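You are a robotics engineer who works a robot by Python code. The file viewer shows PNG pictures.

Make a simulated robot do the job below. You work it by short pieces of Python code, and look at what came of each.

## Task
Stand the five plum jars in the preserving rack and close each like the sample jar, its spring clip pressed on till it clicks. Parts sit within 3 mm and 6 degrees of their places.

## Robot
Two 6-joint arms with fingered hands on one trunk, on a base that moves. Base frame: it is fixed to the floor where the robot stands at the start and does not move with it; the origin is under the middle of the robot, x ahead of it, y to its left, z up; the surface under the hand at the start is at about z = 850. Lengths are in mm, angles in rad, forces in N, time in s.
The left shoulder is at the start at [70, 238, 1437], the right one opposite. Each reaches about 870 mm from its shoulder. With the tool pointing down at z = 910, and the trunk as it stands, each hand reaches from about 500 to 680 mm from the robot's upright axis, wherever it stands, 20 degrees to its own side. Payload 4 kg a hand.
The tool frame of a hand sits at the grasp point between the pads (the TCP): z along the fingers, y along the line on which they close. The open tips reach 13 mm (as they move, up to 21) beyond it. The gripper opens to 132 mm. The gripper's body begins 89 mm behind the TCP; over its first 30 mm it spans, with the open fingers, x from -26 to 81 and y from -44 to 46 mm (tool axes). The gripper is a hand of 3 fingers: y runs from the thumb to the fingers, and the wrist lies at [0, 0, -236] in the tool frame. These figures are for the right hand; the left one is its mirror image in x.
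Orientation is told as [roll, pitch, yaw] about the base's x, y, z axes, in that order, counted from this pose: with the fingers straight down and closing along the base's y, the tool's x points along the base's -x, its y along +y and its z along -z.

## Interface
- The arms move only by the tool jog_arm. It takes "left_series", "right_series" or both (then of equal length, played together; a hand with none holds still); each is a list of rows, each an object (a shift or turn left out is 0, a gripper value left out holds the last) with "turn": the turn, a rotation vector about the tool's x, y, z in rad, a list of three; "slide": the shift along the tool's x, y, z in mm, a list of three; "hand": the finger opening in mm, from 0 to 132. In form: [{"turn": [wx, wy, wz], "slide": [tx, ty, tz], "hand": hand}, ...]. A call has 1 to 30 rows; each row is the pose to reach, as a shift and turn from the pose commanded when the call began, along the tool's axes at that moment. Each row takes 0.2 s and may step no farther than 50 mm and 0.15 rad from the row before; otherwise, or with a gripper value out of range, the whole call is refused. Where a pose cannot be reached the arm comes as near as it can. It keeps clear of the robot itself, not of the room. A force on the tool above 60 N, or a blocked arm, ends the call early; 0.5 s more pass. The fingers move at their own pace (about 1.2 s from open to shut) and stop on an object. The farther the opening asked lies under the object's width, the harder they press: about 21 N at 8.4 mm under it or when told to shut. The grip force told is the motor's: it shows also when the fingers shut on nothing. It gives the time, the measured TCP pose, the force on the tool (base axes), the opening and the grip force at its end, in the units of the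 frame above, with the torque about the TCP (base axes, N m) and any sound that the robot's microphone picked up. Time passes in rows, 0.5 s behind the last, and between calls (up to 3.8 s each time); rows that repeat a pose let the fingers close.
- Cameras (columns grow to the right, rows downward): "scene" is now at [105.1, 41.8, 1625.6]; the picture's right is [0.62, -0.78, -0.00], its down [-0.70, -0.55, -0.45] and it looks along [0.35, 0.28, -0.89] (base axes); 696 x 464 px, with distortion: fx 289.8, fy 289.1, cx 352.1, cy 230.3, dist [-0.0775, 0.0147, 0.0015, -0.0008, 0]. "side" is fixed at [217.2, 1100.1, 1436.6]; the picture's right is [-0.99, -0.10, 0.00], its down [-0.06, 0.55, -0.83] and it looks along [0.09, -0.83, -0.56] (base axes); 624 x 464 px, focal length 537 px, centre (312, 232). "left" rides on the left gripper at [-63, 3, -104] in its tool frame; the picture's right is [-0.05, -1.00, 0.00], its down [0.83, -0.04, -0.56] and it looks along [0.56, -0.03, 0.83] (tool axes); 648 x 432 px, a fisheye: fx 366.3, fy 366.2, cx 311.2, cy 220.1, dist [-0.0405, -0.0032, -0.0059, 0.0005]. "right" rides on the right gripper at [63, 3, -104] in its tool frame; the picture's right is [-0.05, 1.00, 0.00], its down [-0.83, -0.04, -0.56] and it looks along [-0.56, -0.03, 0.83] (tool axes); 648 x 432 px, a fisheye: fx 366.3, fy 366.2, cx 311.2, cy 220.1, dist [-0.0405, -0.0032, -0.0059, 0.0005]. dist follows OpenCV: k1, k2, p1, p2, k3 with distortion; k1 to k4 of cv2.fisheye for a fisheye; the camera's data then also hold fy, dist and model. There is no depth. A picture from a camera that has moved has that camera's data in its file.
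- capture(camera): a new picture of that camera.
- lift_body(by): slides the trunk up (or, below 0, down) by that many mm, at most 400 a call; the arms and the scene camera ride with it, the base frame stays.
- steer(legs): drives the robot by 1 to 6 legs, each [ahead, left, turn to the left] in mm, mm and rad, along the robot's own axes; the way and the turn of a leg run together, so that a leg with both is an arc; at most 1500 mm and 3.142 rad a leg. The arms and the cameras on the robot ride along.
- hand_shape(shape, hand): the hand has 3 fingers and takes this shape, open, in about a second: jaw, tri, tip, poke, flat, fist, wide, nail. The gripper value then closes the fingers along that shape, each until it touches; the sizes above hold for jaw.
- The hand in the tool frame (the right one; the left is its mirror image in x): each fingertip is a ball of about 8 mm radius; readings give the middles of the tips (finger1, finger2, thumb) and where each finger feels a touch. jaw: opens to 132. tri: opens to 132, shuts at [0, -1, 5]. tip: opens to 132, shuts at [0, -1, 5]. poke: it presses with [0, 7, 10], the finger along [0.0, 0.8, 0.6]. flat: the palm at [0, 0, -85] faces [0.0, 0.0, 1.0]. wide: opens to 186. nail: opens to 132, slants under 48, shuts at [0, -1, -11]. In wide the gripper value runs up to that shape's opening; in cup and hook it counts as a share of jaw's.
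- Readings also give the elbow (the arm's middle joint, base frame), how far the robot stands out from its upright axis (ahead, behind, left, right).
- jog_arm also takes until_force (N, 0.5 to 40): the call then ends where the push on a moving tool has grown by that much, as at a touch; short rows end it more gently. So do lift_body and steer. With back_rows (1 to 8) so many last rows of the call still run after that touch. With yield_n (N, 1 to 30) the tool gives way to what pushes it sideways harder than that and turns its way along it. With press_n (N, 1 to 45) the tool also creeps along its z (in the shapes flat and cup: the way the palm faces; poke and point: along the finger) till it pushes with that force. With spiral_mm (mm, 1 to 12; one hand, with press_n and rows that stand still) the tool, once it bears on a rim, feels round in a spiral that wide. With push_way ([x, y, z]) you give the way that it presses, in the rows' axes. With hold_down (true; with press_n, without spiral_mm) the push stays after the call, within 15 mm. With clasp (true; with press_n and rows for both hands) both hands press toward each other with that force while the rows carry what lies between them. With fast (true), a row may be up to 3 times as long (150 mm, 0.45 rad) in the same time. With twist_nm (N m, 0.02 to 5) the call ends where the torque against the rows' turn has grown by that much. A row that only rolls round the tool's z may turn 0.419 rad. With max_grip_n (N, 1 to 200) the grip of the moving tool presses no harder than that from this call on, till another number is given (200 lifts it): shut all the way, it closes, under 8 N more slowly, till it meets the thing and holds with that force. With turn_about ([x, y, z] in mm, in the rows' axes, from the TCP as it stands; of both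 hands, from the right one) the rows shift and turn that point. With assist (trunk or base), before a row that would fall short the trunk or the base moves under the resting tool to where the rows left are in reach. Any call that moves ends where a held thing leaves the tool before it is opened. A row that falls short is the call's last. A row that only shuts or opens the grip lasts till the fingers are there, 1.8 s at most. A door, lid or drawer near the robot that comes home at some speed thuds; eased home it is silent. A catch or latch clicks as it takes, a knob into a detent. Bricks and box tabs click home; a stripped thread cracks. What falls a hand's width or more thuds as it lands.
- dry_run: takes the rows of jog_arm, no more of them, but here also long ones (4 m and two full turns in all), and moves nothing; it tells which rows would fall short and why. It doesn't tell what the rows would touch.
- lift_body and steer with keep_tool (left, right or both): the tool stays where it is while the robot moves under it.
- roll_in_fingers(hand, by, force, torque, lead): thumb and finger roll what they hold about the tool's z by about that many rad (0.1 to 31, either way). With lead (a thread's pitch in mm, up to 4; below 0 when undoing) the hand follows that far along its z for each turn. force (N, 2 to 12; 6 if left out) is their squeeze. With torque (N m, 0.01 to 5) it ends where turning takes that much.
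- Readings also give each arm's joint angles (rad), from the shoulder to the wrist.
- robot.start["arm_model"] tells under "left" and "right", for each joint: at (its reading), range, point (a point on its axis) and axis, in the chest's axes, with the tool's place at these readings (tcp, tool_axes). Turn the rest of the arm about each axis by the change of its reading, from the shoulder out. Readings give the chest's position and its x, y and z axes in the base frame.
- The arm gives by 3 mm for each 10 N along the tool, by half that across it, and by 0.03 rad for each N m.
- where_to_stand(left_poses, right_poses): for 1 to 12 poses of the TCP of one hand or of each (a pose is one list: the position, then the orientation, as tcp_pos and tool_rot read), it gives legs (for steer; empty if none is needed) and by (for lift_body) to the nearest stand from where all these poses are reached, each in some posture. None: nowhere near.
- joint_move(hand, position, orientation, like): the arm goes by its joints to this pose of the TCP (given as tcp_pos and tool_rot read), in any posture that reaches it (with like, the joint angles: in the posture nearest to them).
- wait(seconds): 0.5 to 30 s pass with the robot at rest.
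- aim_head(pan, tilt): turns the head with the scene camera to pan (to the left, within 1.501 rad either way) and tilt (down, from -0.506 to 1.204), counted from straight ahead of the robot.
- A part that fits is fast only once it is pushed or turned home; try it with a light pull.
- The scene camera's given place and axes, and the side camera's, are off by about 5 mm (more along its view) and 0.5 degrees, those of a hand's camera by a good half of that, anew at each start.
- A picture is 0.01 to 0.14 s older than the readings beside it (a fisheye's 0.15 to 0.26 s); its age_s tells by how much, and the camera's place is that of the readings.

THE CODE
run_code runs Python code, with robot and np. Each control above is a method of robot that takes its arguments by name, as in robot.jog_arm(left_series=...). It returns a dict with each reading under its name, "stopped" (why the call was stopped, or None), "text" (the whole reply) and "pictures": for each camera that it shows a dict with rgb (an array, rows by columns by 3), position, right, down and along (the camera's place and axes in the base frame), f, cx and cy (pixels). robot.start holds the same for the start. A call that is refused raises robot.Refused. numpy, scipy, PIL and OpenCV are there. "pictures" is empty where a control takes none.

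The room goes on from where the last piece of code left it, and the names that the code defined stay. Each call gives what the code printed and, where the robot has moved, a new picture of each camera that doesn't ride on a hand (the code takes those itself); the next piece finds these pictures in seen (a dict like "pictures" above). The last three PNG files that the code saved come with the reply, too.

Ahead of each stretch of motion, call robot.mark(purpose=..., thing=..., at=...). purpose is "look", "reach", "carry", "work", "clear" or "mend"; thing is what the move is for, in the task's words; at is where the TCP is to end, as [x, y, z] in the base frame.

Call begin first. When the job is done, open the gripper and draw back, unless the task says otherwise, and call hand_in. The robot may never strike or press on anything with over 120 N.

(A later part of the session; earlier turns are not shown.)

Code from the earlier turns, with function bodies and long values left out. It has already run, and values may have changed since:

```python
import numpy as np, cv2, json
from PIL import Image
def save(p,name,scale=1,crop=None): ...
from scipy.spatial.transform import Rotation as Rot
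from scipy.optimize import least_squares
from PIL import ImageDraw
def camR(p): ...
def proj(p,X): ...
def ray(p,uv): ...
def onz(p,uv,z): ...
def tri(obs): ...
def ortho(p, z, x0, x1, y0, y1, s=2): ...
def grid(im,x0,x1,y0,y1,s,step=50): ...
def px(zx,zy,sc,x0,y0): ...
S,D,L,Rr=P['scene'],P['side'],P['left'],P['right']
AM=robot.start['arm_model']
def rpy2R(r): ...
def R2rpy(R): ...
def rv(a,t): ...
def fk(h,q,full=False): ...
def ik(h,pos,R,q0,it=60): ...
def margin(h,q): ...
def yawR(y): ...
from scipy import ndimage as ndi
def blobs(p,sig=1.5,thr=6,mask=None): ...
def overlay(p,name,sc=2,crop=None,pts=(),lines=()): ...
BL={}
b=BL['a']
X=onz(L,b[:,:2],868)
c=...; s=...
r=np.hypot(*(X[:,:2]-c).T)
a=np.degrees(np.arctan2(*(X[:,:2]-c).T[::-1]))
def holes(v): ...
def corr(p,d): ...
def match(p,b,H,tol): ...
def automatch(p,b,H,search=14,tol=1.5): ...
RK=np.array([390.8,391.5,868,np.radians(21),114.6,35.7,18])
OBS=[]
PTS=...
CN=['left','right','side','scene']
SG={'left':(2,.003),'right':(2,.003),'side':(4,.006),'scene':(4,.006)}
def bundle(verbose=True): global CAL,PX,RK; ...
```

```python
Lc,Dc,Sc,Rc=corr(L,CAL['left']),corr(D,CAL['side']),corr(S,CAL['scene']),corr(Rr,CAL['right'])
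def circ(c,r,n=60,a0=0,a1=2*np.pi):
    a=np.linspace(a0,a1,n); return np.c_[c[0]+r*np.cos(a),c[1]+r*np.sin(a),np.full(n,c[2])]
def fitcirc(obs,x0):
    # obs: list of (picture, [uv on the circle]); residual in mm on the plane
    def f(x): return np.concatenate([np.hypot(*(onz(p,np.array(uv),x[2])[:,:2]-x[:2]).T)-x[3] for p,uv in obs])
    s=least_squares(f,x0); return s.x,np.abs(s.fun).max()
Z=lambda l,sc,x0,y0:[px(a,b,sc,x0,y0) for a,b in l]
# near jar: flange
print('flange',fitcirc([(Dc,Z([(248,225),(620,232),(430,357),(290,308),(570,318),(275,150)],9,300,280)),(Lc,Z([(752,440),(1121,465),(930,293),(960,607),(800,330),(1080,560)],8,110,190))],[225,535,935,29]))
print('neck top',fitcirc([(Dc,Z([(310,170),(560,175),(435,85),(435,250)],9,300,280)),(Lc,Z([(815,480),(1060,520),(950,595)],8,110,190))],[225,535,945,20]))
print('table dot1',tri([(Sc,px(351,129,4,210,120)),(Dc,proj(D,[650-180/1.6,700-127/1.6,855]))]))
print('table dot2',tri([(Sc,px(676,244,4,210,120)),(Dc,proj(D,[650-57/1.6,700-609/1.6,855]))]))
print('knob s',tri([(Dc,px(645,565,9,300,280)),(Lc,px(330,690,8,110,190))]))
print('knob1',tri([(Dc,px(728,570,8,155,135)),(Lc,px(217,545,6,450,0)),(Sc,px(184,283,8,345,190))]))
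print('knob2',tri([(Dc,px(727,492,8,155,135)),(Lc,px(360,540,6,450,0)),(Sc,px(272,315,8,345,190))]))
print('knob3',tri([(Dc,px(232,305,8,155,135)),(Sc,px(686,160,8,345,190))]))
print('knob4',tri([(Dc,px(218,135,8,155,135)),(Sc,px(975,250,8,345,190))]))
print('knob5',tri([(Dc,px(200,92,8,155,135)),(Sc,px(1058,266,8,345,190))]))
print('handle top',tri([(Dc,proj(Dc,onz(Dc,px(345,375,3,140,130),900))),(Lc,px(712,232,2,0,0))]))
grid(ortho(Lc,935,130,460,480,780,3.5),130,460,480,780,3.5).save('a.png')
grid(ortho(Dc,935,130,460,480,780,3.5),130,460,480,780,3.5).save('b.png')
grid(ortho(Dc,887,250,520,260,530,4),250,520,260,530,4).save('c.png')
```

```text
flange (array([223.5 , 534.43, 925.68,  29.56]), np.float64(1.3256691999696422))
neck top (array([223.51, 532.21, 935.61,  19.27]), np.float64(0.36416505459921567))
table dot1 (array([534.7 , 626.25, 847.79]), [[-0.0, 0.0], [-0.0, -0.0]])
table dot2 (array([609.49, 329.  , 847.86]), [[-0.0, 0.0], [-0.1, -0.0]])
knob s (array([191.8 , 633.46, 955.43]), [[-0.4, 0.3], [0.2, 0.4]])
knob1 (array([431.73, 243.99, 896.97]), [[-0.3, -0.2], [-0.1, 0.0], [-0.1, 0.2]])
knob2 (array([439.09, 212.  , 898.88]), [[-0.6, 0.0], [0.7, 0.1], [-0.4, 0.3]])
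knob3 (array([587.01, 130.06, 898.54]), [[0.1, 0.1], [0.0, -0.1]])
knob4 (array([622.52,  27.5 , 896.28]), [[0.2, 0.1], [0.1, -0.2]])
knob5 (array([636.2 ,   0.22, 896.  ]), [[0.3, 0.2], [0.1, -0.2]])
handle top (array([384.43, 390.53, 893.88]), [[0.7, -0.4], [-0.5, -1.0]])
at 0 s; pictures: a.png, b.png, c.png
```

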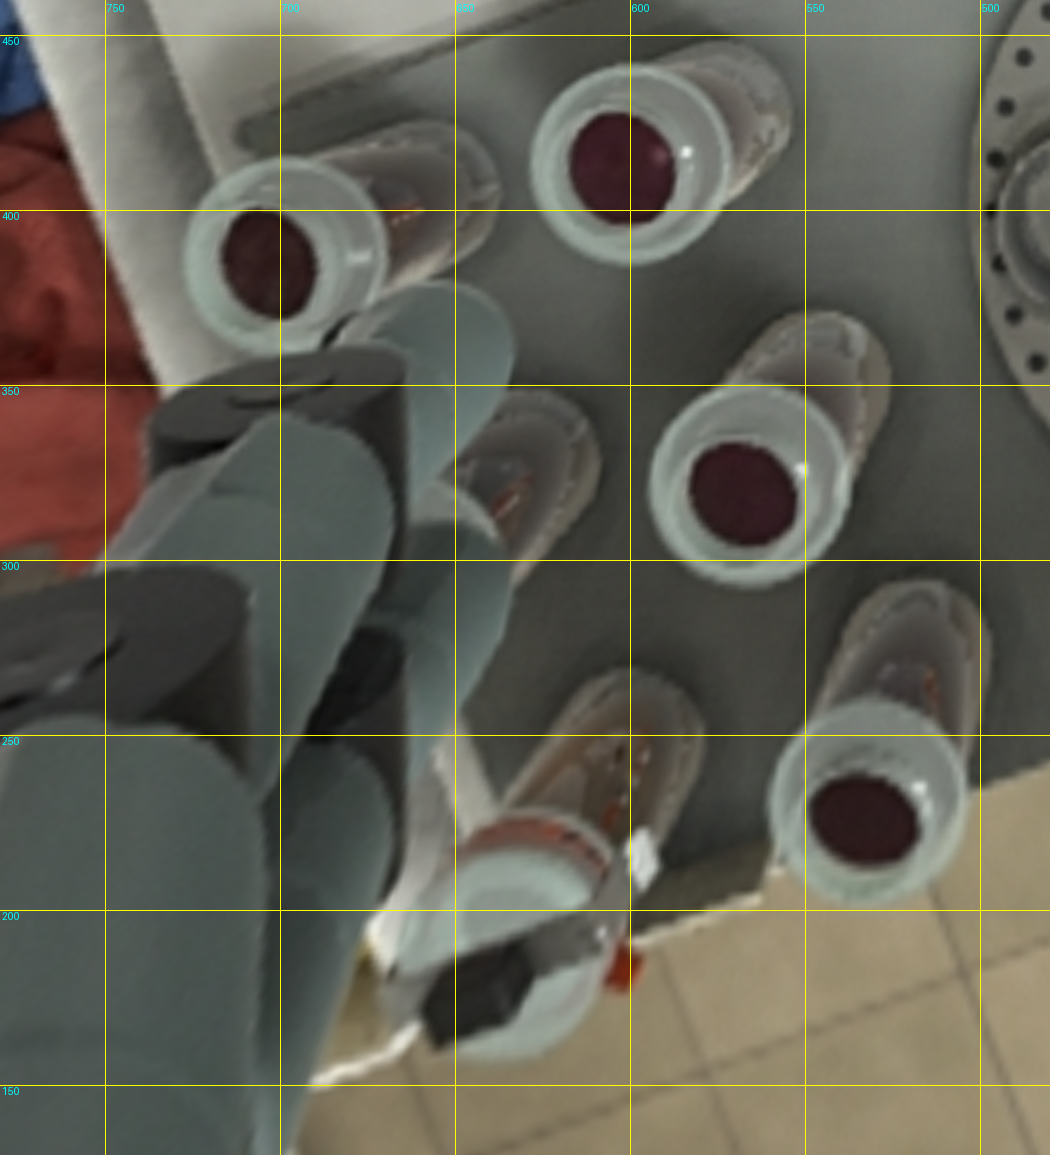

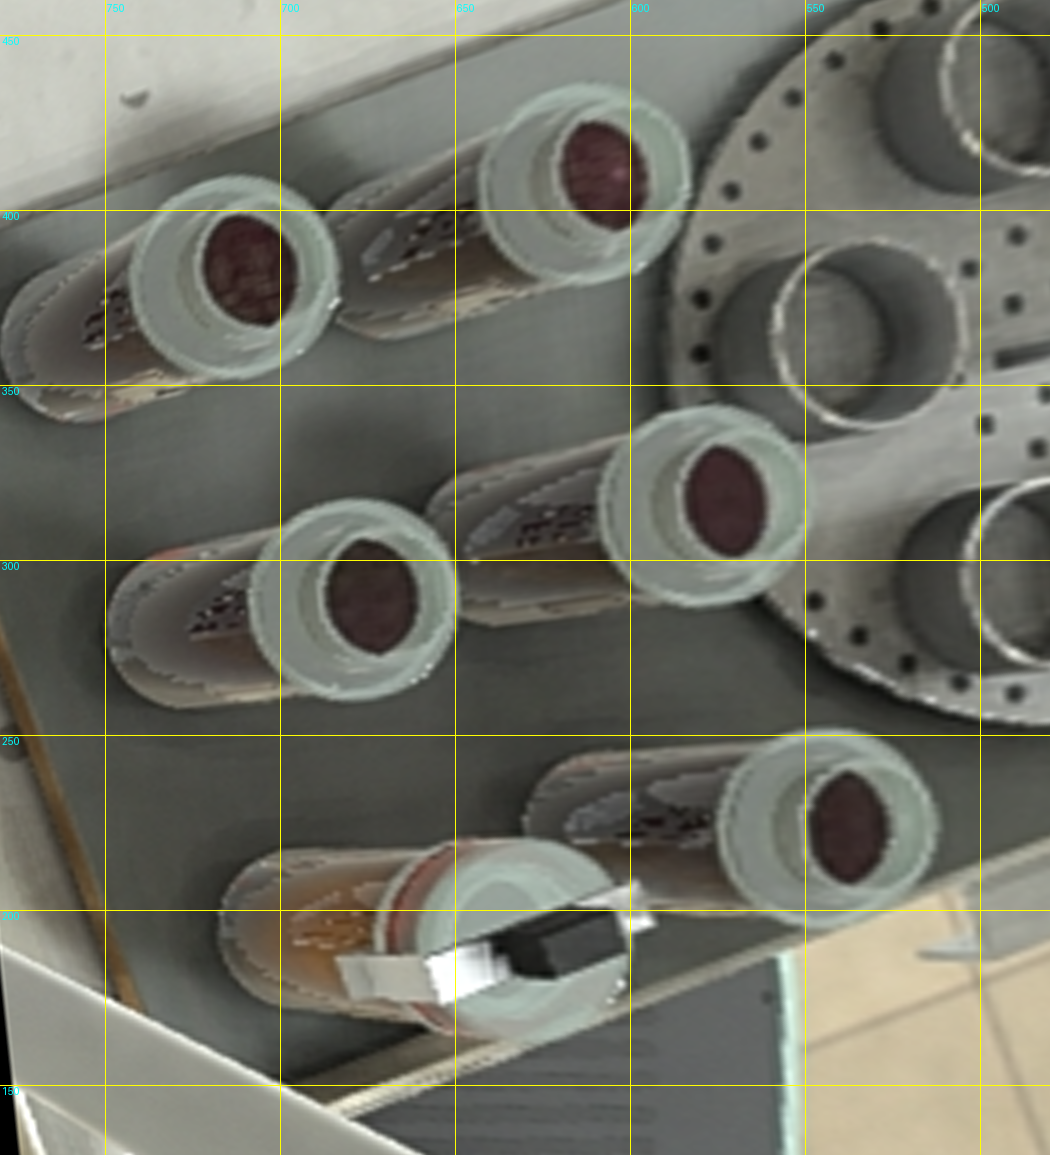

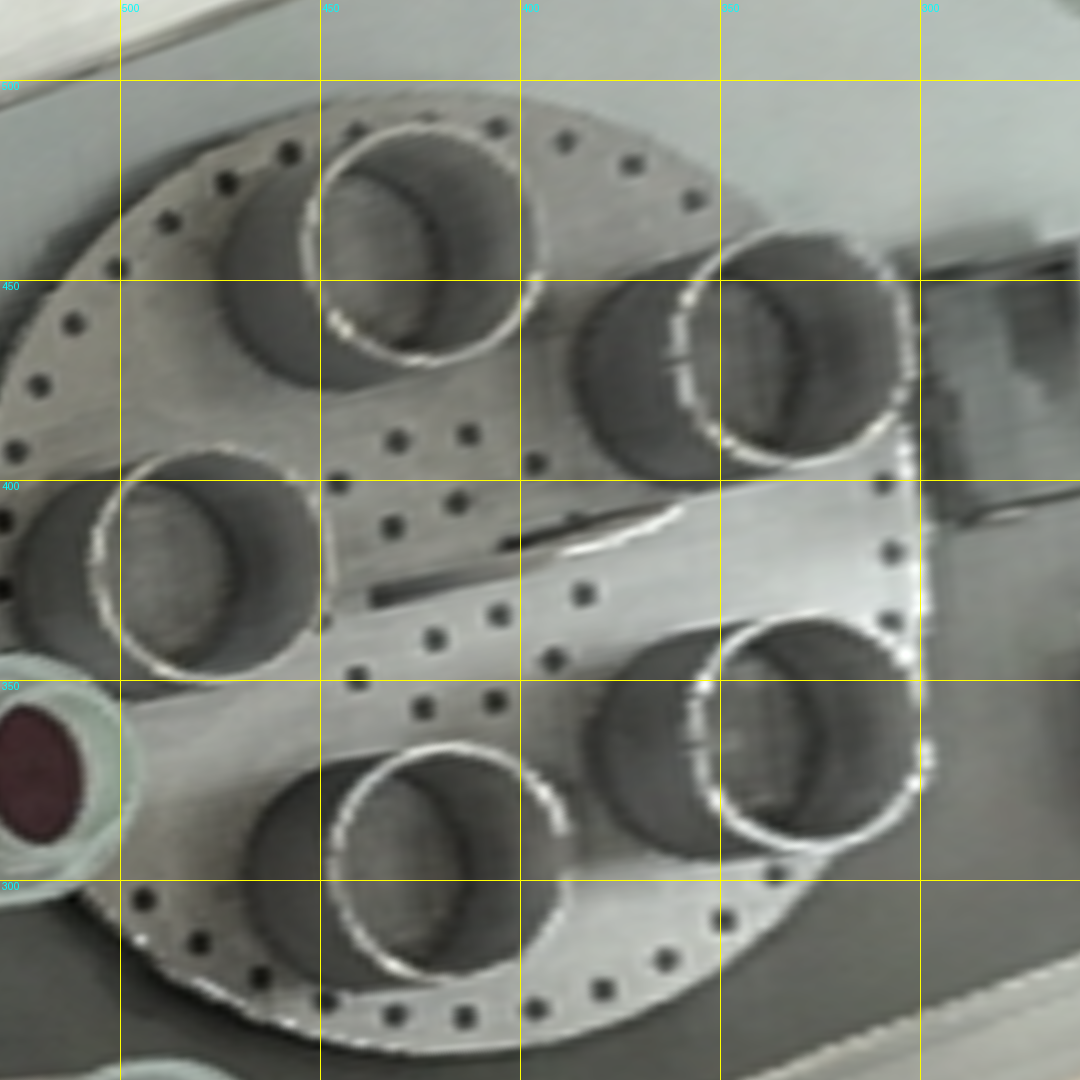

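```python
def samp(img,uv):
    return ndi.map_coordinates(img,[uv[...,1],uv[...,0]],order=3,mode='nearest',prefilter=False)
def chan(p,kind):
    a=np.asarray(p['rgb']).astype(float)
    if kind=='gray': g=a.mean(2)
    elif kind=='red': g=a[...,0]-(a[...,1]+a[...,2])/2
    elif kind=='green': g=4*(a[...,1]-(a[...,0]+a[...,2])/2)
    elif kind=='g': g=a[...,1]
    return ndi.spline_filter(g,3)
def edgepts(p,c,r,w,kind='gray',pol=-1,n=72,thr=3,arc=None):
    # pol -1: darker outward, +1 brighter outward, 0 either, 'ridge' bright line
    img=chan(p,kind); a=np.linspace(0,2*np.pi,n,endpoint=False) if arc is None else np.radians(np.linspace(arc[0],arc[1],n))
    rs=r+np.arange(-w-1,w+1.01,0.1)
    X=np.stack([c[0]+np.outer(np.cos(a),rs),c[1]+np.outer(np.sin(a),rs),np.full((len(a),len(rs)),c[2])],-1)
    uv=proj(p,X); v=samp(img,uv); H,W=img.shape
    if pol=='ridge': g=-ndi.gaussian_filter1d(v,7,axis=1,order=2,mode='nearest')*100
    else:
        g=ndi.gaussian_filter1d(v,3,axis=1,order=1,mode='nearest')*10; g=np.abs(g) if pol==0 else g*pol
    g=g[:,10:-10]; j=g.argmax(1); U=uv[np.arange(len(a)),j+10]
    ok=(j>0)&(j<g.shape[1]-1)&(g.max(1)>thr)&(U[:,0]>2)&(U[:,0]<W-3)&(U[:,1]>2)&(U[:,1]<H-3)
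    return U[ok]
def efit(views,x0,fixz=False,fixr=False,ws=(4,2.5,1.5),**kw):
    x=np.array(x0,float); free=[0,1]+([] if fixz else [2])+([] if fixr else [3])
    for w in ws:
        obs=[(p,edgepts(p,x[:3],x[3],w,**kw)) for p in views]; obs=[(p,u) for p,u in obs if len(u)>3]
        def f(v):
            y=x.copy(); y[free]=v
            return np.concatenate([np.hypot(*(onz(p,u,y[2])[:,:2]-y[:2]).T)-y[3] for p,u in obs])
        s=least_squares(f,x[free],loss='cauchy',f_scale=w/5); x[free]=s.x
    efit.last=obs; efit.q=(int((abs(s.fun)<0.5).sum()),len(s.fun))
    return x
JAR=[]
for g in ((223.5,534.4),(317,570),(411,604),(385,704),(290,669)):
    x=efit([Lc,Dc] if g[0]!=290 else [Dc],[*g,926,29.3],fixz=g[0]==290); JAR.append(x); print('jar',x,efit.q)
CUP=[]
for k in range(5):
    a=np.radians(20.4+72*k); g=RK[:2]+83*np.array([np.cos(a),np.sin(a)])
    x=efit([Lc,Dc],[*g,884,29.2],pol='ridge'); CUP.append(x); d=x[:2]-RK[:2]; print('cup',x,efit.q,np.hypot(*d),np.degrees(np.arctan2(d[1],d[0])))
RING=[]
for k in range(5):
    g=PX['ring1']+(PX['ring5']-PX['ring1'])*k/4
    x=efit([Lc,Dc,Sc],[*g,28.5],kind='red'); xi=efit([Lc,Dc,Sc],[*g,21],kind='red',pol=1); RING.append(x); print('ring',x,xi,efit.q)
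overlay(Dc,'a.png',4,(165,200,410,464),lines=[proj(Dc,circ(x,x[3])) for x in JAR+CUP]+[proj(Dc,circ([x[0],x[1],860],26.5)) for x in JAR])
overlay(Lc,'b.png',3,(40,0,470,300),lines=[proj(Lc,circ(x,x[3])) for x in JAR+CUP]+[proj(Lc,circ([x[0],x[1],860],26.5)) for x in JAR])
```

```text
jar [223.21 534.3  923.92  29.01] (63, 111)
jar [316.55 569.3  925.08  29.81] (77, 124)
jar [410.78 603.49 926.58  29.24] (92, 120)
jar [383.26 705.61 925.27  29.99] (74, 135)
jar [289.88 671.24 926.    30.36] (40, 69)
cup [460.46 419.31 883.5   29.45] (133, 143) 82.23659017500862 20.526468089630402
cup [380.03 472.61 883.57  29.4 ] (125, 142) 82.20369576759957 92.38353161788001
cup [304.44 412.63 883.54  29.34] (111, 133) 82.05545263547305 164.3336974673653
cup [338.17 322.21 883.53  29.48] (99, 133) 81.90984562501387 -123.55339833356136
cup [434.65 326.5  883.6   29.31] (122, 141) 81.94602520561958 -51.32511941639346
ring [351.94 188.44 868.19  29.35] [351.91 188.43 868.2   21.39] (146, 200)
ring [375.98 123.87 868.41  29.43] [375.95 123.7  868.29  21.38] (142, 197)
ring [400.09  59.2  868.57  29.43] [400.16  58.95 868.31  21.32] (129, 189)
ring [424.26  -5.37 868.62  29.38] [424.25  -5.83 868.45  21.26] (118, 183)
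ring [448.09 -69.99 868.98  29.55] [448.36 -70.35 868.44  21.11] (109, 176)
at 0 s; pictures: a.png, b.png
```

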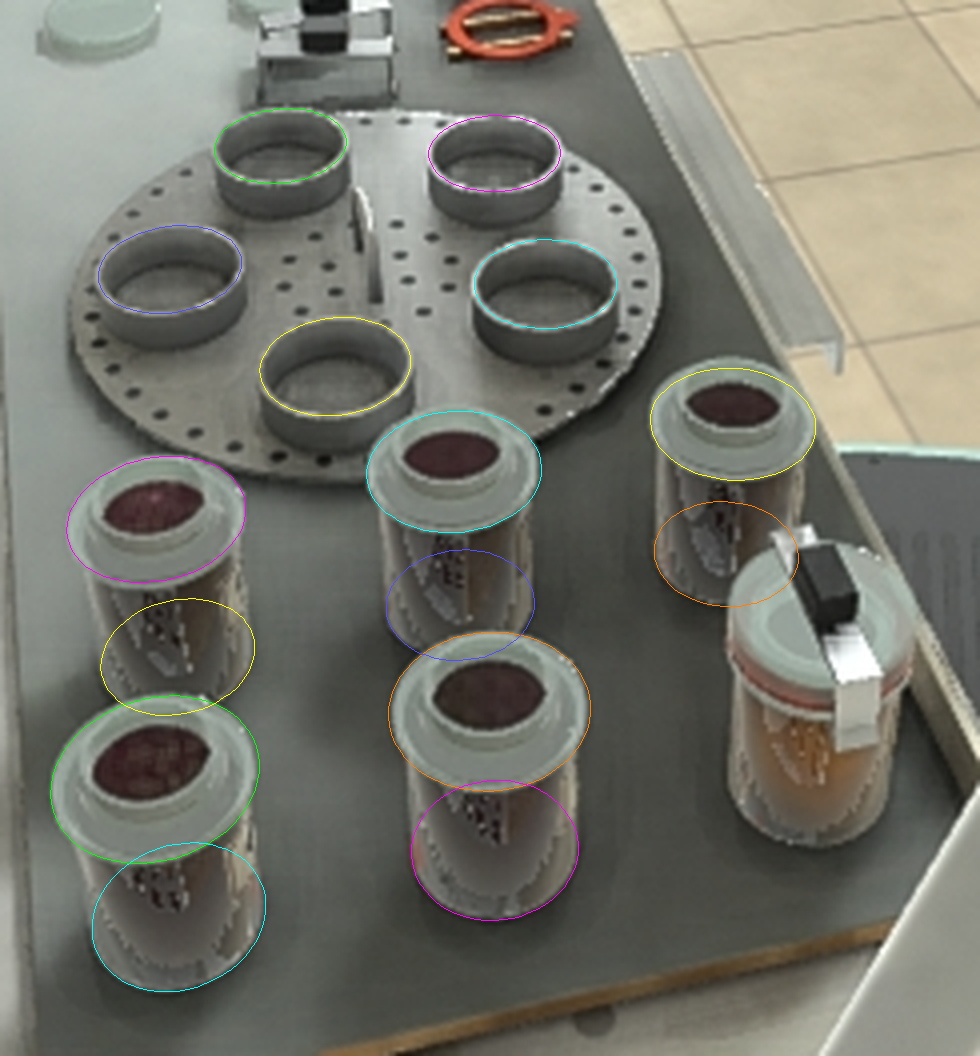

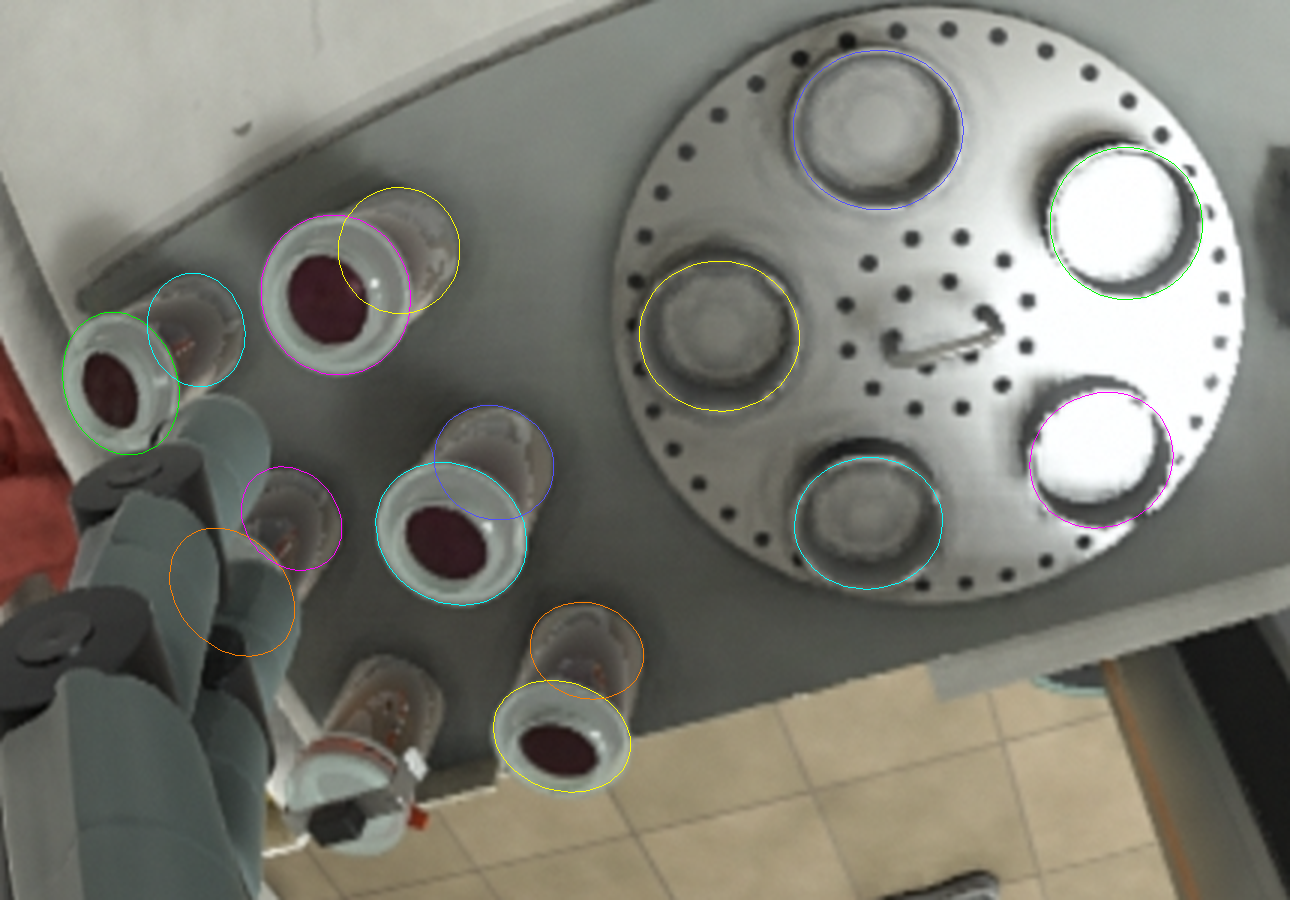

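```python
from scipy.interpolate import RegularGridInterpolator as RGI
import time
t0=time.time()
gx=np.arange(100,741,32.); gy=np.arange(-40,900,32.); gz=np.arange(-640,-290,40.)
def Rm(a,t):
    a=np.array(a,float); a/=np.linalg.norm(a); K=np.array([[0,-a[2],a[1]],[a[2],0,-a[0]],[-a[1],a[0],0]])
    return np.eye(3)+np.sin(t)[:,None,None]*K+(1-np.cos(t))[:,None,None]*(K@K)
m=AM['left']; pt=np.array(m['point']); ax=np.array(m['axis']); at=np.array(m['at'])
def wristfk(q):
    W=np.tile(pt[5],(len(q),1)); F=np.tile(-ax[4],(len(q),1))
    for i,j in ((3,2),(1,1),(0,0)):
        R=Rm(ax[i],q[:,j]-at[i]); W=np.einsum('nij,nj->ni',R,W-pt[i])+pt[i]; F=np.einsum('nij,nj->ni',R,F)
    return W,F
def marg(T):
    W=T+[0,0,236]; q=np.tile([0.1,0.3,1.4],(len(T),1)).astype(float)
    for it in range(25):
        w,F=wristfk(q); J=np.stack([(wristfk(q+1e-4*np.eye(3)[k])[0]-w)/1e-4 for k in range(3)],-1)
        dq=np.linalg.solve(np.einsum('nki,nkj->nij',J,J)+100*np.eye(3),np.einsum('nki,nk->ni',J,W-w)[...,None])[...,0]
        q+=np.clip(dq,-.3,.3); q[:,1]=np.clip(q[:,1],-1,1.55); q[:,2]=np.clip(q[:,2],0.2,2.9)
    w,F=wristfk(q); e=np.linalg.norm(w-W,axis=1); q6=np.arccos(-F[:,2])
    d=np.linalg.norm(W-pt[1],axis=1)
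    M=np.stack([q[:,0]+1.15,q[:,1]+.40,1.5-q[:,1],(636-d)/150,2.51-q[:,2],2.007-q6],1)
    return M.min(1)-e/100,M,q
G=np.stack(np.meshgrid(gx,gy,gz,indexing='ij'),-1); MG=RGI((gx,gy,gz),marg(G.reshape(-1,3))[0].reshape(G.shape[:3]),bounds_error=False,fill_value=-2)
print(time.time()-t0)
JT=[[*j[:2],z] for j in JAR for z in (912,975)]+[[*c[:2],z] for c in CUP for z in (915,1000)]
CT=[[*c[:2],z] for c in CUP for z in (930,1000)]+[[*r[:2],z] for r in (RING[0],RING[4]) for z in (872,980)]+[[x,y,z] for x,y in ((542,-34),(557,199)) for z in (872,970)]+[[636,0,895],[636,0,950],[432,244,895]]
def score(T,b):
    T=np.array(T,float); c,s=np.cos(b[2]),np.sin(b[2]); d=T[:,:2]-b[:2]
    return MG(np.c_[d[:,0]*c+d[:,1]*s,-d[:,0]*s+d[:,1]*c,T[:,2]-1434-b[3]])
e1=np.array([np.cos(.357),np.sin(.357)]); e2=np.array([-e1[1],e1[0]])
from scipy.optimize import differential_evolution as DE
for nm,T in (('all',JT+CT),('jars',JT),('clos',CT)):
  for lim in (20,-20,-60):
    s=DE(lambda v:-score(T,np.r_[v[0]*e1+v[1]*e2,v[2],v[3]]).min(),[(-300,lim),(-400,400),(-.8,.8),(-200,50)],seed=1,maxiter=60,popsize=12,polish=False)
    print(nm,lim,s.x,s.x[0]*e1+s.x[1]*e2,round(-s.fun,3))
print('base',tri([(Dc,(379,316)),(Lc,(478,210))]))
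for z in (200,250,300): print(z,onz(Dc,np.array([(379,314),(447,318),(440,447),(495,442),(513,405)]),z)[:,:2].tolist())
```

```text
0.7808709144592285
all 20 [-160.62  379.34    0.55 -113.  ] [-283.06  299.29] -2.0
all -20 [-262.57  135.78    0.55 -159.31] [-293.47   35.46] -2.0
all -60 [-136.66 -349.66    0.76 -188.17] [  -5.85 -375.38] -2.0
jars 20 [-85.97 294.41  -0.31  49.95] [-183.44  245.8 ] 0.158
jars -20 [-85.77 294.75  -0.31  49.91] [-183.36  246.19] 0.158
jars -60 [-85.64 290.98  -0.3   49.96] [-181.93  242.7 ] 0.158
clos 20 [-211.83  352.66    0.53 -142.35] [-321.72  256.4 ] -2.0
clos -20 [ -33.52 -252.08    0.17    5.88] [  56.69 -247.9 ] -0.095
clos -60 [ -68.62 -254.89    0.17  -59.64] [  24.78 -262.8 ] -0.063
base (array([116.51,  57.33, 542.99]), [[14.1, -22.2], [-16.3, -21.5]])
200 [[127.0748448832486, -236.40435401887635], [-96.33144252442736, -240.63136013582493], [-28.758604065146358, 244.7515215423989], [-172.03709442288545, 215.2707389967535], [-242.23390496824692, 91.83687594061894]]
250 [[130.69905825999749, -182.24354780298336], [-83.65609306156165, -186.29929997696854], [-18.820916839619855, 279.41866283563604], [-156.29458796201317, 251.13227180798276], [-223.6474280335355, 132.69923798149966]]
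300 [[134.32327163674637, -128.08274158709014], [-70.98074359869594, -131.96723981811238], [-8.883229614093352, 314.0858041288733], [-140.55208150114083, 286.99380461921226], [-205.0609510988242, 173.56160002238028]]
at 0 s; pictures: none, as the robot has not moved
```

```python
for z in (-600,-550,-480,-420):
    print('z',z); ys=np.arange(720,-21,-40); print('     ',' '.join(f'{y:4d}' for y in ys))
    for x in range(660,139,-40):
        v=MG([[x,y,z] for y in ys]); print(f'{x:4d} ',' '.join((f'{int(a*100):4d}' if a>=0 else '   .') for a in v))
print(robot.where_to_stand(left_poses=[[*t,0,0,0] for t in ([223,534,912],[223,534,975],[383,705,912],[290,671,975],[338,322,1000],[460,419,915],[304,412,1000])]))
print(robot.where_to_stand(left_poses=[[*t,0,0,0] for t in ([380,472,930],[304,412,1000],[338,322,1000],[460,419,930],[448,-70,872],[448,-70,950],[636,0,895],[352,188,872],[352,188,980])]))
```

```text
z -600
       720  680  640  600  560  520  480  440  400  360  320  280  240  200  160  120   80   40    0
 660     .    .    .    .    .    .    .    .    .    .    .    .    .    .    .    .    .    .    .
 620     .    .    .    .    .    .    .    .    .    .    .    .    .    .    .    .    .    .    .
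 580     .    .    .    .    .    .    .    .    .    .    .    2    3    3    0    .    .    .    .
 540     .    .    .    .    .    .    .    2   10   16   21   24   25   23   19   14    8    .    .
 500     .    .    .    .    .    .   12   22   30   37   41   43   39   32   24   16    9    2    .
 460     .    .    .    .    .   19   30   41   49   52   52   50   40   31   22   13    5    .    .
 420     .    .    .    7   22   35   48   59   57   54   51   49   40   30   20   10    1    .    .
 380     .    .    .   21   37   51   63   63   59   54   51   48   41   29   17    6    .    .    .
 340     .    .   17   35   50   65   71   67   62   57   52   49   41   27   14    2    .    .    .
 300     .    8   29   46   61   68   74   74   67   61   56   52   41   26   11    .    .    .    .
 260     .   19   38   55   57   61   63   64   65   65   60   56   41   24    8    .    .    .    .
 220     7   27   44   47   47   48   48   49   50   52   53   52   41   23    5    .    .    .    .
 180    12   33   41   37   33   31   32   34   36   39   41   43   39   22    3    .    .    .    .
 140    16   33   30   21   16   15   16   19   23   26   29   30   30   20    0    .    .    .    .
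z -550
       720  680  640  600  560  520  480  440  400  360  320  280  240  200  160  120   80   40    0
 660     .    .    .    .    .    .    .    .    .    .    .    .    .    .    .    .    .    .    .
 620     .    .    .    .    .    .    .    .    .    .    .    .    .    .    .    .    .    .    .
 580     .    .    .    .    .    .    .    .    7   13   18   21   22   21   18   13    7    .    .
 540     .    .    .    .    .    .   10   21   28   33   36   37   36   32   24   16    9    3    .
 500     .    .    .    .    .   19   30   39   42   42   41   39   37   30   22   13    5    .    .
 460     .    .    .    6   24   37   46   47   44   40   37   35   34   29   19    9    0    .    .
 420     .    .    4   25   40   52   54   49   44   40   36   33   32   27   16    5    .    .    .
 380     .    .   23   40   54   61   59   53   47   41   36   33   31   25   13    0    .    .    .
 340     .   17   35   49   56   61   63   60   52   45   39   34   32   24    9    .    .    .    .
 300     5   27   40   44   45   49   57   64   59   51   43   37   34   22    4    .    .    .    .
 260    17   32   33   28    .    .   41   51   54   49   45   42   37   20    .    .    .    .    .
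 220     9    .    .    .    .    .    .   14   39   41   38   35   32   18    .    .    .    .    .
 180     .    .    .    .    .    .    .    .   12   29   31   29   27   15    .    .    .    .    .
 140     .    .    .    .    .    .    .    .    .   13   20   22   22   12    .    .    .    .    .
z -480
       720  680  640  600  560  520  480  440  400  360  320  280  240  200  160  120   80   40    0
 660     .    .    .    .    .    .    .    .    .    .    .    .    .    .    .    .    .    .    .
 620     .    .    .    .    .    .    .    .    .    9   16   19   20   19   17   12    .    .    .
 580     .    .    .    .    .    .   11   21   29   34   33   31   31   30   24   16    9    3    .
 540     .    .    .    .    8   21   30   36   31   28   25   23   23   23   21   13    5    .    .
 500     .    .    .   12   27   37   36   31   27   23   20   18   17   18   17    8    .    .    .
 460     .    .   11   31   43   41   36   31   26   21   17   14   13   14   13    3    .    .    .
 420     .   11   30   48   50   46   40   34   28   21   16   12   10   11    9    .    .    .    .
 380     6   26   42   48   49   50   48   43   34   25   17   11    9   11    5    .    .    .    .
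 340    18   33   33   28   28   32   41   48   44   32   21   13   10   11    .    .    .    .    .
 300    25   19    .    .    .    .    .   27   42   36   27   16   13   10    .    .    .    .    .
 260     .    .    .    .    .    .    .    .   15   28   24   21   17    9    .    .    .    .    .
 220     .    .    .    .    .    .    .    .    .    8   16   13   12    2    .    .    .    .    .
 180     .    .    .    .    .    .    .    .    .    .    7    6    5    .    .    .    .    .    .
 140     .    .    .    .    .    .    .    .    .    .    .    1    0    .    .    .    .    .    .
z -420
       720  680  640  600  560  520  480  440  400  360  320  280  240  200  160  120   80   40    0
 660     .    .    .    .    .    .    .    .    .    .    .    0    3    1    .    .    .    .    .
 620     .    .    .    .    .    .    .    7   18   20   21   21   21   21   20   16    9    .    .
 580     .    .    .    .    .   13   22   26   22   18   16   14   13   14   15   13    6    .    .
 540     .    .    .    6   20   26   24   19   15   11    8    6    5    6    8    8    1    .    .
 500     .    .    4   25   30   27   22   17   12    7    3    0    .    0    2    3    .    .    .
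 460     .    3   27   36   33   29   24   18   12    5    0    .    .    .    .    .    .    .    .
 420     4   25   41   44   42   38   32   24   16    7    .    .    .    .    .    .    .    .    .
 380    19   31    .    .    .    .   13   35   27   13    2    .    .    .    .    .    .    .    .
 340     .    .    .    .    .    .    .    .   25   24    8    .    .    .    .    .    .    .    .
 300     .    .    .    .    .    .    .    .    .   12   15    .    .    .    .    .    .    .    .
 260     .    .    .    .    .    .    .    .    .    .    5    5    .    .    .    .    .    .    .
 220     .    .    .    .    .    .    .    .    .    .    .    .    .    .    .    .    .    .    .
 180     .    .    .    .    .    .    .    .    .    .    .    .    .    .    .    .    .    .    .
 140     .    .    .    .    .    .    .    .    .    .    .    .    .    .    .    .    .    .    .
{'stopped': None, 'text': 'legs: None\nby: None', 'legs': None, 'by': None, 'pictures': {}}
{'stopped': None, 'text': 'legs: None\nby: None', 'legs': None, 'by': None, 'pictures': {}}
at 0 s; pictures: scene, side
```

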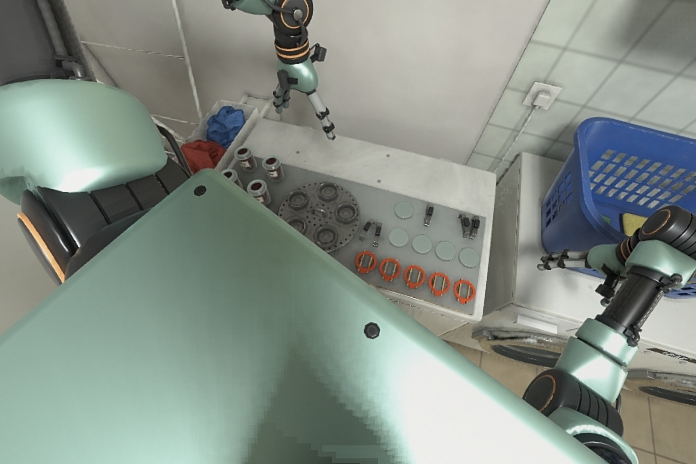

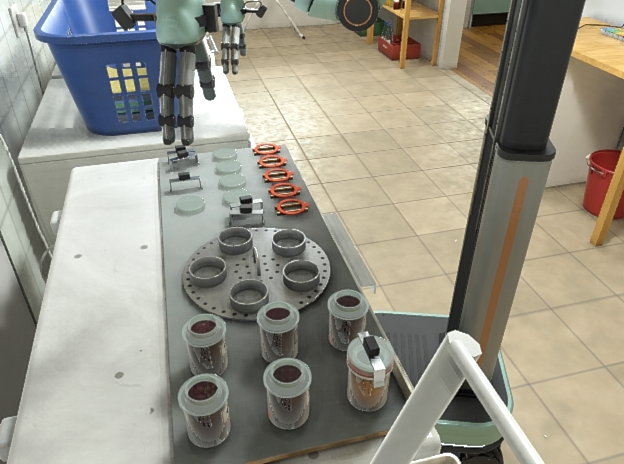

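```python
gx=np.arange(60,801,20.); gy=np.arange(-160,900,20.); gz=np.arange(-680,-290,30.)
G=np.stack(np.meshgrid(gx,gy,gz,indexing='ij'),-1); MG=RGI((gx,gy,gz),marg(G.reshape(-1,3))[0].reshape(G.shape[:3]))
def score(T,b,h='left',dzs=(0,)):
    T=np.array(T,float); c,s=np.cos(b[2]),np.sin(b[2]); d=T[:,:2]-b[:2]; out=[]
    for dz in dzs:
        Q=np.c_[d[:,0]*c+d[:,1]*s,(-d[:,0]*s+d[:,1]*c)*(1 if h=='left' else -1),T[:,2]-1434-min(b[3]+dz,55)]
        Qc=np.clip(Q,[gx[0],gy[0],gz[0]],[gx[-1],gy[-1],gz[-1]]); out.append(MG(Qc)-np.linalg.norm(Q-Qc,axis=1)/100)
    return np.max(out,0)
CT=[[*c[:2],z] for c in CUP for z in (930,995)]+[[*r[:2],z] for r in (RING[0],RING[4]) for z in (872,920)]+[[x,y,z] for x,y in ((542,-34),(557,199)) for z in (872,920)]+[[636,0,895],[636,0,940],[432,244,895]]
JT=[[*j[:2],z] for j in JAR for z in (918,955)]+[[*c[:2],z] for c in CUP for z in (922,960)]
def opt(T,h,lim=20,dzs=(0,),hd=(-.8,1.2)):
    best=None
    for sd in range(2):
        s=DE(lambda v:-score(T,np.r_[v[0]*e1+v[1]*e2,v[2],v[3]],h,dzs).min(),[(-300,lim),(-500,600),hd,(-200,50)],seed=sd,maxiter=70,popsize=12,polish=False)
        if best is None or s.fun<best.fun: best=s
    s=best; b=np.r_[s.x[0]*e1+s.x[1]*e2,s.x[2:]]
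    print(h,lim,dzs,'mat frame',s.x,'xy',b[:2],round(-s.fun,3)); return b
for h in ('left','right'):
  for lim in (60,0,-40):
    for dzs in ((0,),(-30,0,30)):
        b=opt(CT,h,lim,dzs)
print('jars')
for lim in (60,0,-40): opt(JT,'left',lim)
```

```text
left 60 (0,) mat frame [ -14.44 -260.48    0.14   31.17] xy [  77.5 -249.1] 0.026
left 60 (-30, 0, 30) mat frame [ -52.81 -244.63    0.08    0.97] xy [  36.01 -247.66] 0.122
left 0 (0,) mat frame [ -26.25 -269.31    0.16    1.  ] xy [  69.52 -261.5 ] 0.013
left 0 (-30, 0, 30) mat frame [ -52.44 -244.42    0.08    2.13] xy [  36.29 -247.33] 0.121
left -40 (0,) mat frame [ -49.64 -258.19    0.15  -28.48] xy [  43.72 -259.26] 0.011
left -40 (-30, 0, 30) mat frame [ -53.05 -244.37    0.08    0.96] xy [  35.69 -247.5 ] 0.122
right 60 (0,) mat frame [-61.74 125.21   0.92  46.04] xy [-101.6    95.74] 0.12
right 60 (-30, 0, 30) mat frame [-80.62 102.5    0.97  25.71] xy [-111.35   67.87] 0.179
right 0 (0,) mat frame [-61.8  125.01   0.92  46.07] xy [-101.59   95.53] 0.12
right 0 (-30, 0, 30) mat frame [-83.51 105.17   0.97  25.2 ] xy [-115.     69.35] 0.179
right -40 (0,) mat frame [-61.59 125.39   0.92  46.09] xy [-101.52   95.96] 0.12
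right -40 (-30, 0, 30) mat frame [-83.63 103.86   0.97  24.98] xy [-114.65   68.09] 0.179
jars
left 60 (0,) mat frame [-74.88 305.97  -0.34  49.88] xy [-177.08  260.51] 0.271
left 0 (0,) mat frame [-72.95 316.86  -0.37  49.98] xy [-179.08  271.39] 0.271
left -40 (0,) mat frame [-75.22 318.89  -0.37  49.7 ] xy [-181.92  272.5 ] 0.272
at 0 s; pictures: none, as the robot has not moved
```

```python
def marg2(T):
    W=T+[0,0,236]; q=np.tile([-.7,2.2,1.7],(len(T),1)).astype(float)
    for it in range(25):
        w,F=wristfk(q); J=np.stack([(wristfk(q+1e-4*np.eye(3)[k])[0]-w)/1e-4 for k in range(3)],-1)
        dq=np.linalg.solve(np.einsum('nki,nkj->nij',J,J)+100*np.eye(3),np.einsum('nki,nk->ni',J,W-w)[...,None])[...,0]
        q+=np.clip(dq,-.3,.3); q[:,1]=np.clip(q[:,1],1.6,3); q[:,2]=np.clip(q[:,2],0.2,2.9)
    w,F=wristfk(q); e=np.linalg.norm(w-W,axis=1); q6=np.arccos(-F[:,2]); d=np.linalg.norm(W-pt[1],axis=1)
    M=np.stack([q[:,0]+1.15,q[:,1]-1.65,2.56-q[:,1],(636-d)/150,2.51-q[:,2],2.007-q6,q6-.15],1)
    return M.min(1)-e/100
for z in (-400,-300,-200):
    print('z',z); ys=np.arange(840,299,-40); print('     ',' '.join(f'{y:4d}' for y in ys))
    for x in range(620,139,-40):
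        v=marg2(np.array([[x,y,z] for y in ys],float)); print(f'{x:4d} ',' '.join((f'{int(a*100):4d}' if a>=0 else '   .') for a in v))
for b in ([-120,130,0,50],[-150,180,0,50],[-150,200,-.15,50],[-177,260,-.34,50],[-150,150,-.1,50]):
    print(b,score(JT,np.array(b,float)).round(2))
save(S,'a.png',4,(20,0,300,230)); save(D,'b.png',3,(330,230,624,464)); save(L,'c.png',3,(0,0,324,432))
```

```text
z -400
       840  800  760  720  680  640  600  560  520  480  440  400  360  320
 620     .    .    .    .    .    .    .    .    .    .    .    .    .    .
 580     .    .    .    .    .    .    .    .    .    .    .    .    .    .
 540     .    .    .    .    .    .    .    .    .    .    .    .    .    .
 500     .    .    .    .    .    .    .    .    .    2    .    .    .    .
 460     .    .    .    .    .    .    .    6   10   12   10    .    .    .
 420     .    .    .    .    .    5   15   20   23   23   21   12    .    .
 380     .    .    .    .   12   23   17   14   19   29   32   27   10    .
 340     .    .    .   16    .    .    .    .    .    .    .   31   28    1
 300     .    .   13    .    .    .    .    .    .    .    .    .   19   15
 260     .   11    .    .    .    .    .    .    .    .    .    .    .    4
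 220     .    .    .    .    .    .    .    .    .    .    .    .    .    .
 180     .    .    .    .    .    .    .    .    .    .    .    .    .    .
 140     2    .    .    .    .    .    .    .    .    .    .    .    .    .
z -300
       840  800  760  720  680  640  600  560  520  480  440  400  360  320
 620     .    .    .    .    .    .    .    .    .    .    .    .    .    .
 580     .    .    .    .    .    .    .    .    .    .    .    .    .    .
 540     .    .    .    .    .    .    0    9    8    3    .    .    .    .
 500     .    .    .    .    .    7   18   24   20   14    6    .    .    .
 460     .    .    .    .   12   27   37   41   37   30   21    8    .    .
 420     .    .    .   16   34   27   22   21   25   34   43   26    8    .
 380     .    .   13   19    .    .    .    .    .    .    .   32   29    1
 340     .    .    9    .    .    .    .    .    .    .    .    .   12   13
 300     .    .    .    .    .    .    .    .    .    .    .    .    .    0
 260     .    .    .    .    .    .    .    .    .    .    .    .    .    .
 220     .    .    .    .    .    .    .    .    .    .    .    .    .    .
 180     .    .    .    .    .    .    .    .    .    .    .    .    .    .
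 140     .    .    .    .    .    .    .    .    .    .    .    .    .    .
z -200
       840  800  760  720  680  640  600  560  520  480  440  400  360  320
 620     .    .    .    .    .    .    .    .    .    .    .    .    .    .
 580     .    .    .    .    .    .    .    3    .    .    .    .    .    .
 540     .    .    .    .    .    6   15   13    9    3    .    .    .    .
 500     .    .    .    .    9   28   28   26   22   15    7    .    .    .
 460     .    .    .    7   27   43   44   43   39   32   22   10    .    .
 420     .    .    2   23   31   24   18   16   20   30   44   29   10    .
 380     .    .   16   16    .    .    .    .    .    .    .   25   29    3
 340     .    5    1    .    .    .    .    .    .    .    .    .    .   11
 300     .    .    .    .    .    .    .    .    .    .    .    .    .    .
 260     0    .    .    .    .    .    .    .    .    .    .    .    .    .
 220     .    .    .    .    .    .    .    .    .    .    .    .    .    .
 180     .    .    .    .    .    .    .    .    .    .    .    .    .    .
 140     .    .    .    .    .    .    .    .    .    .    .    .    .    .
[-120, 130, 0, 50] [ 0.56  0.5   0.52  0.44  0.12  0.25 -0.39  0.05  0.46  0.57  0.16  0.29  0.46  0.35  0.38  0.26  0.28  0.26  0.29  0.32]
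[-150, 180, 0, 50] [ 0.45  0.36  0.48  0.38  0.07  0.21 -0.29  0.09  0.5   0.5  -0.11  0.13  0.42  0.36  0.37  0.26  0.18  0.16  0.1   0.21]
[-150, 200, -0.15, 50] [0.56 0.51 0.53 0.45 0.28 0.41 0.15 0.28 0.65 0.61 0.2  0.32 0.45 0.34 0.37 0.25 0.29 0.26 0.29 0.35]
[-177, 260, -0.34, 50] [0.62 0.53 0.61 0.56 0.41 0.53 0.32 0.46 0.55 0.38 0.27 0.38 0.46 0.36 0.38 0.27 0.37 0.27 0.32 0.38]
[-150, 150, -0.1, 50] [ 0.6   0.55  0.55  0.48  0.11  0.24 -0.32  0.08  0.48  0.61  0.13  0.26  0.47  0.37  0.39  0.28  0.36  0.28  0.27  0.37]
at 0 s; pictures: a.png, b.png, c.png
```

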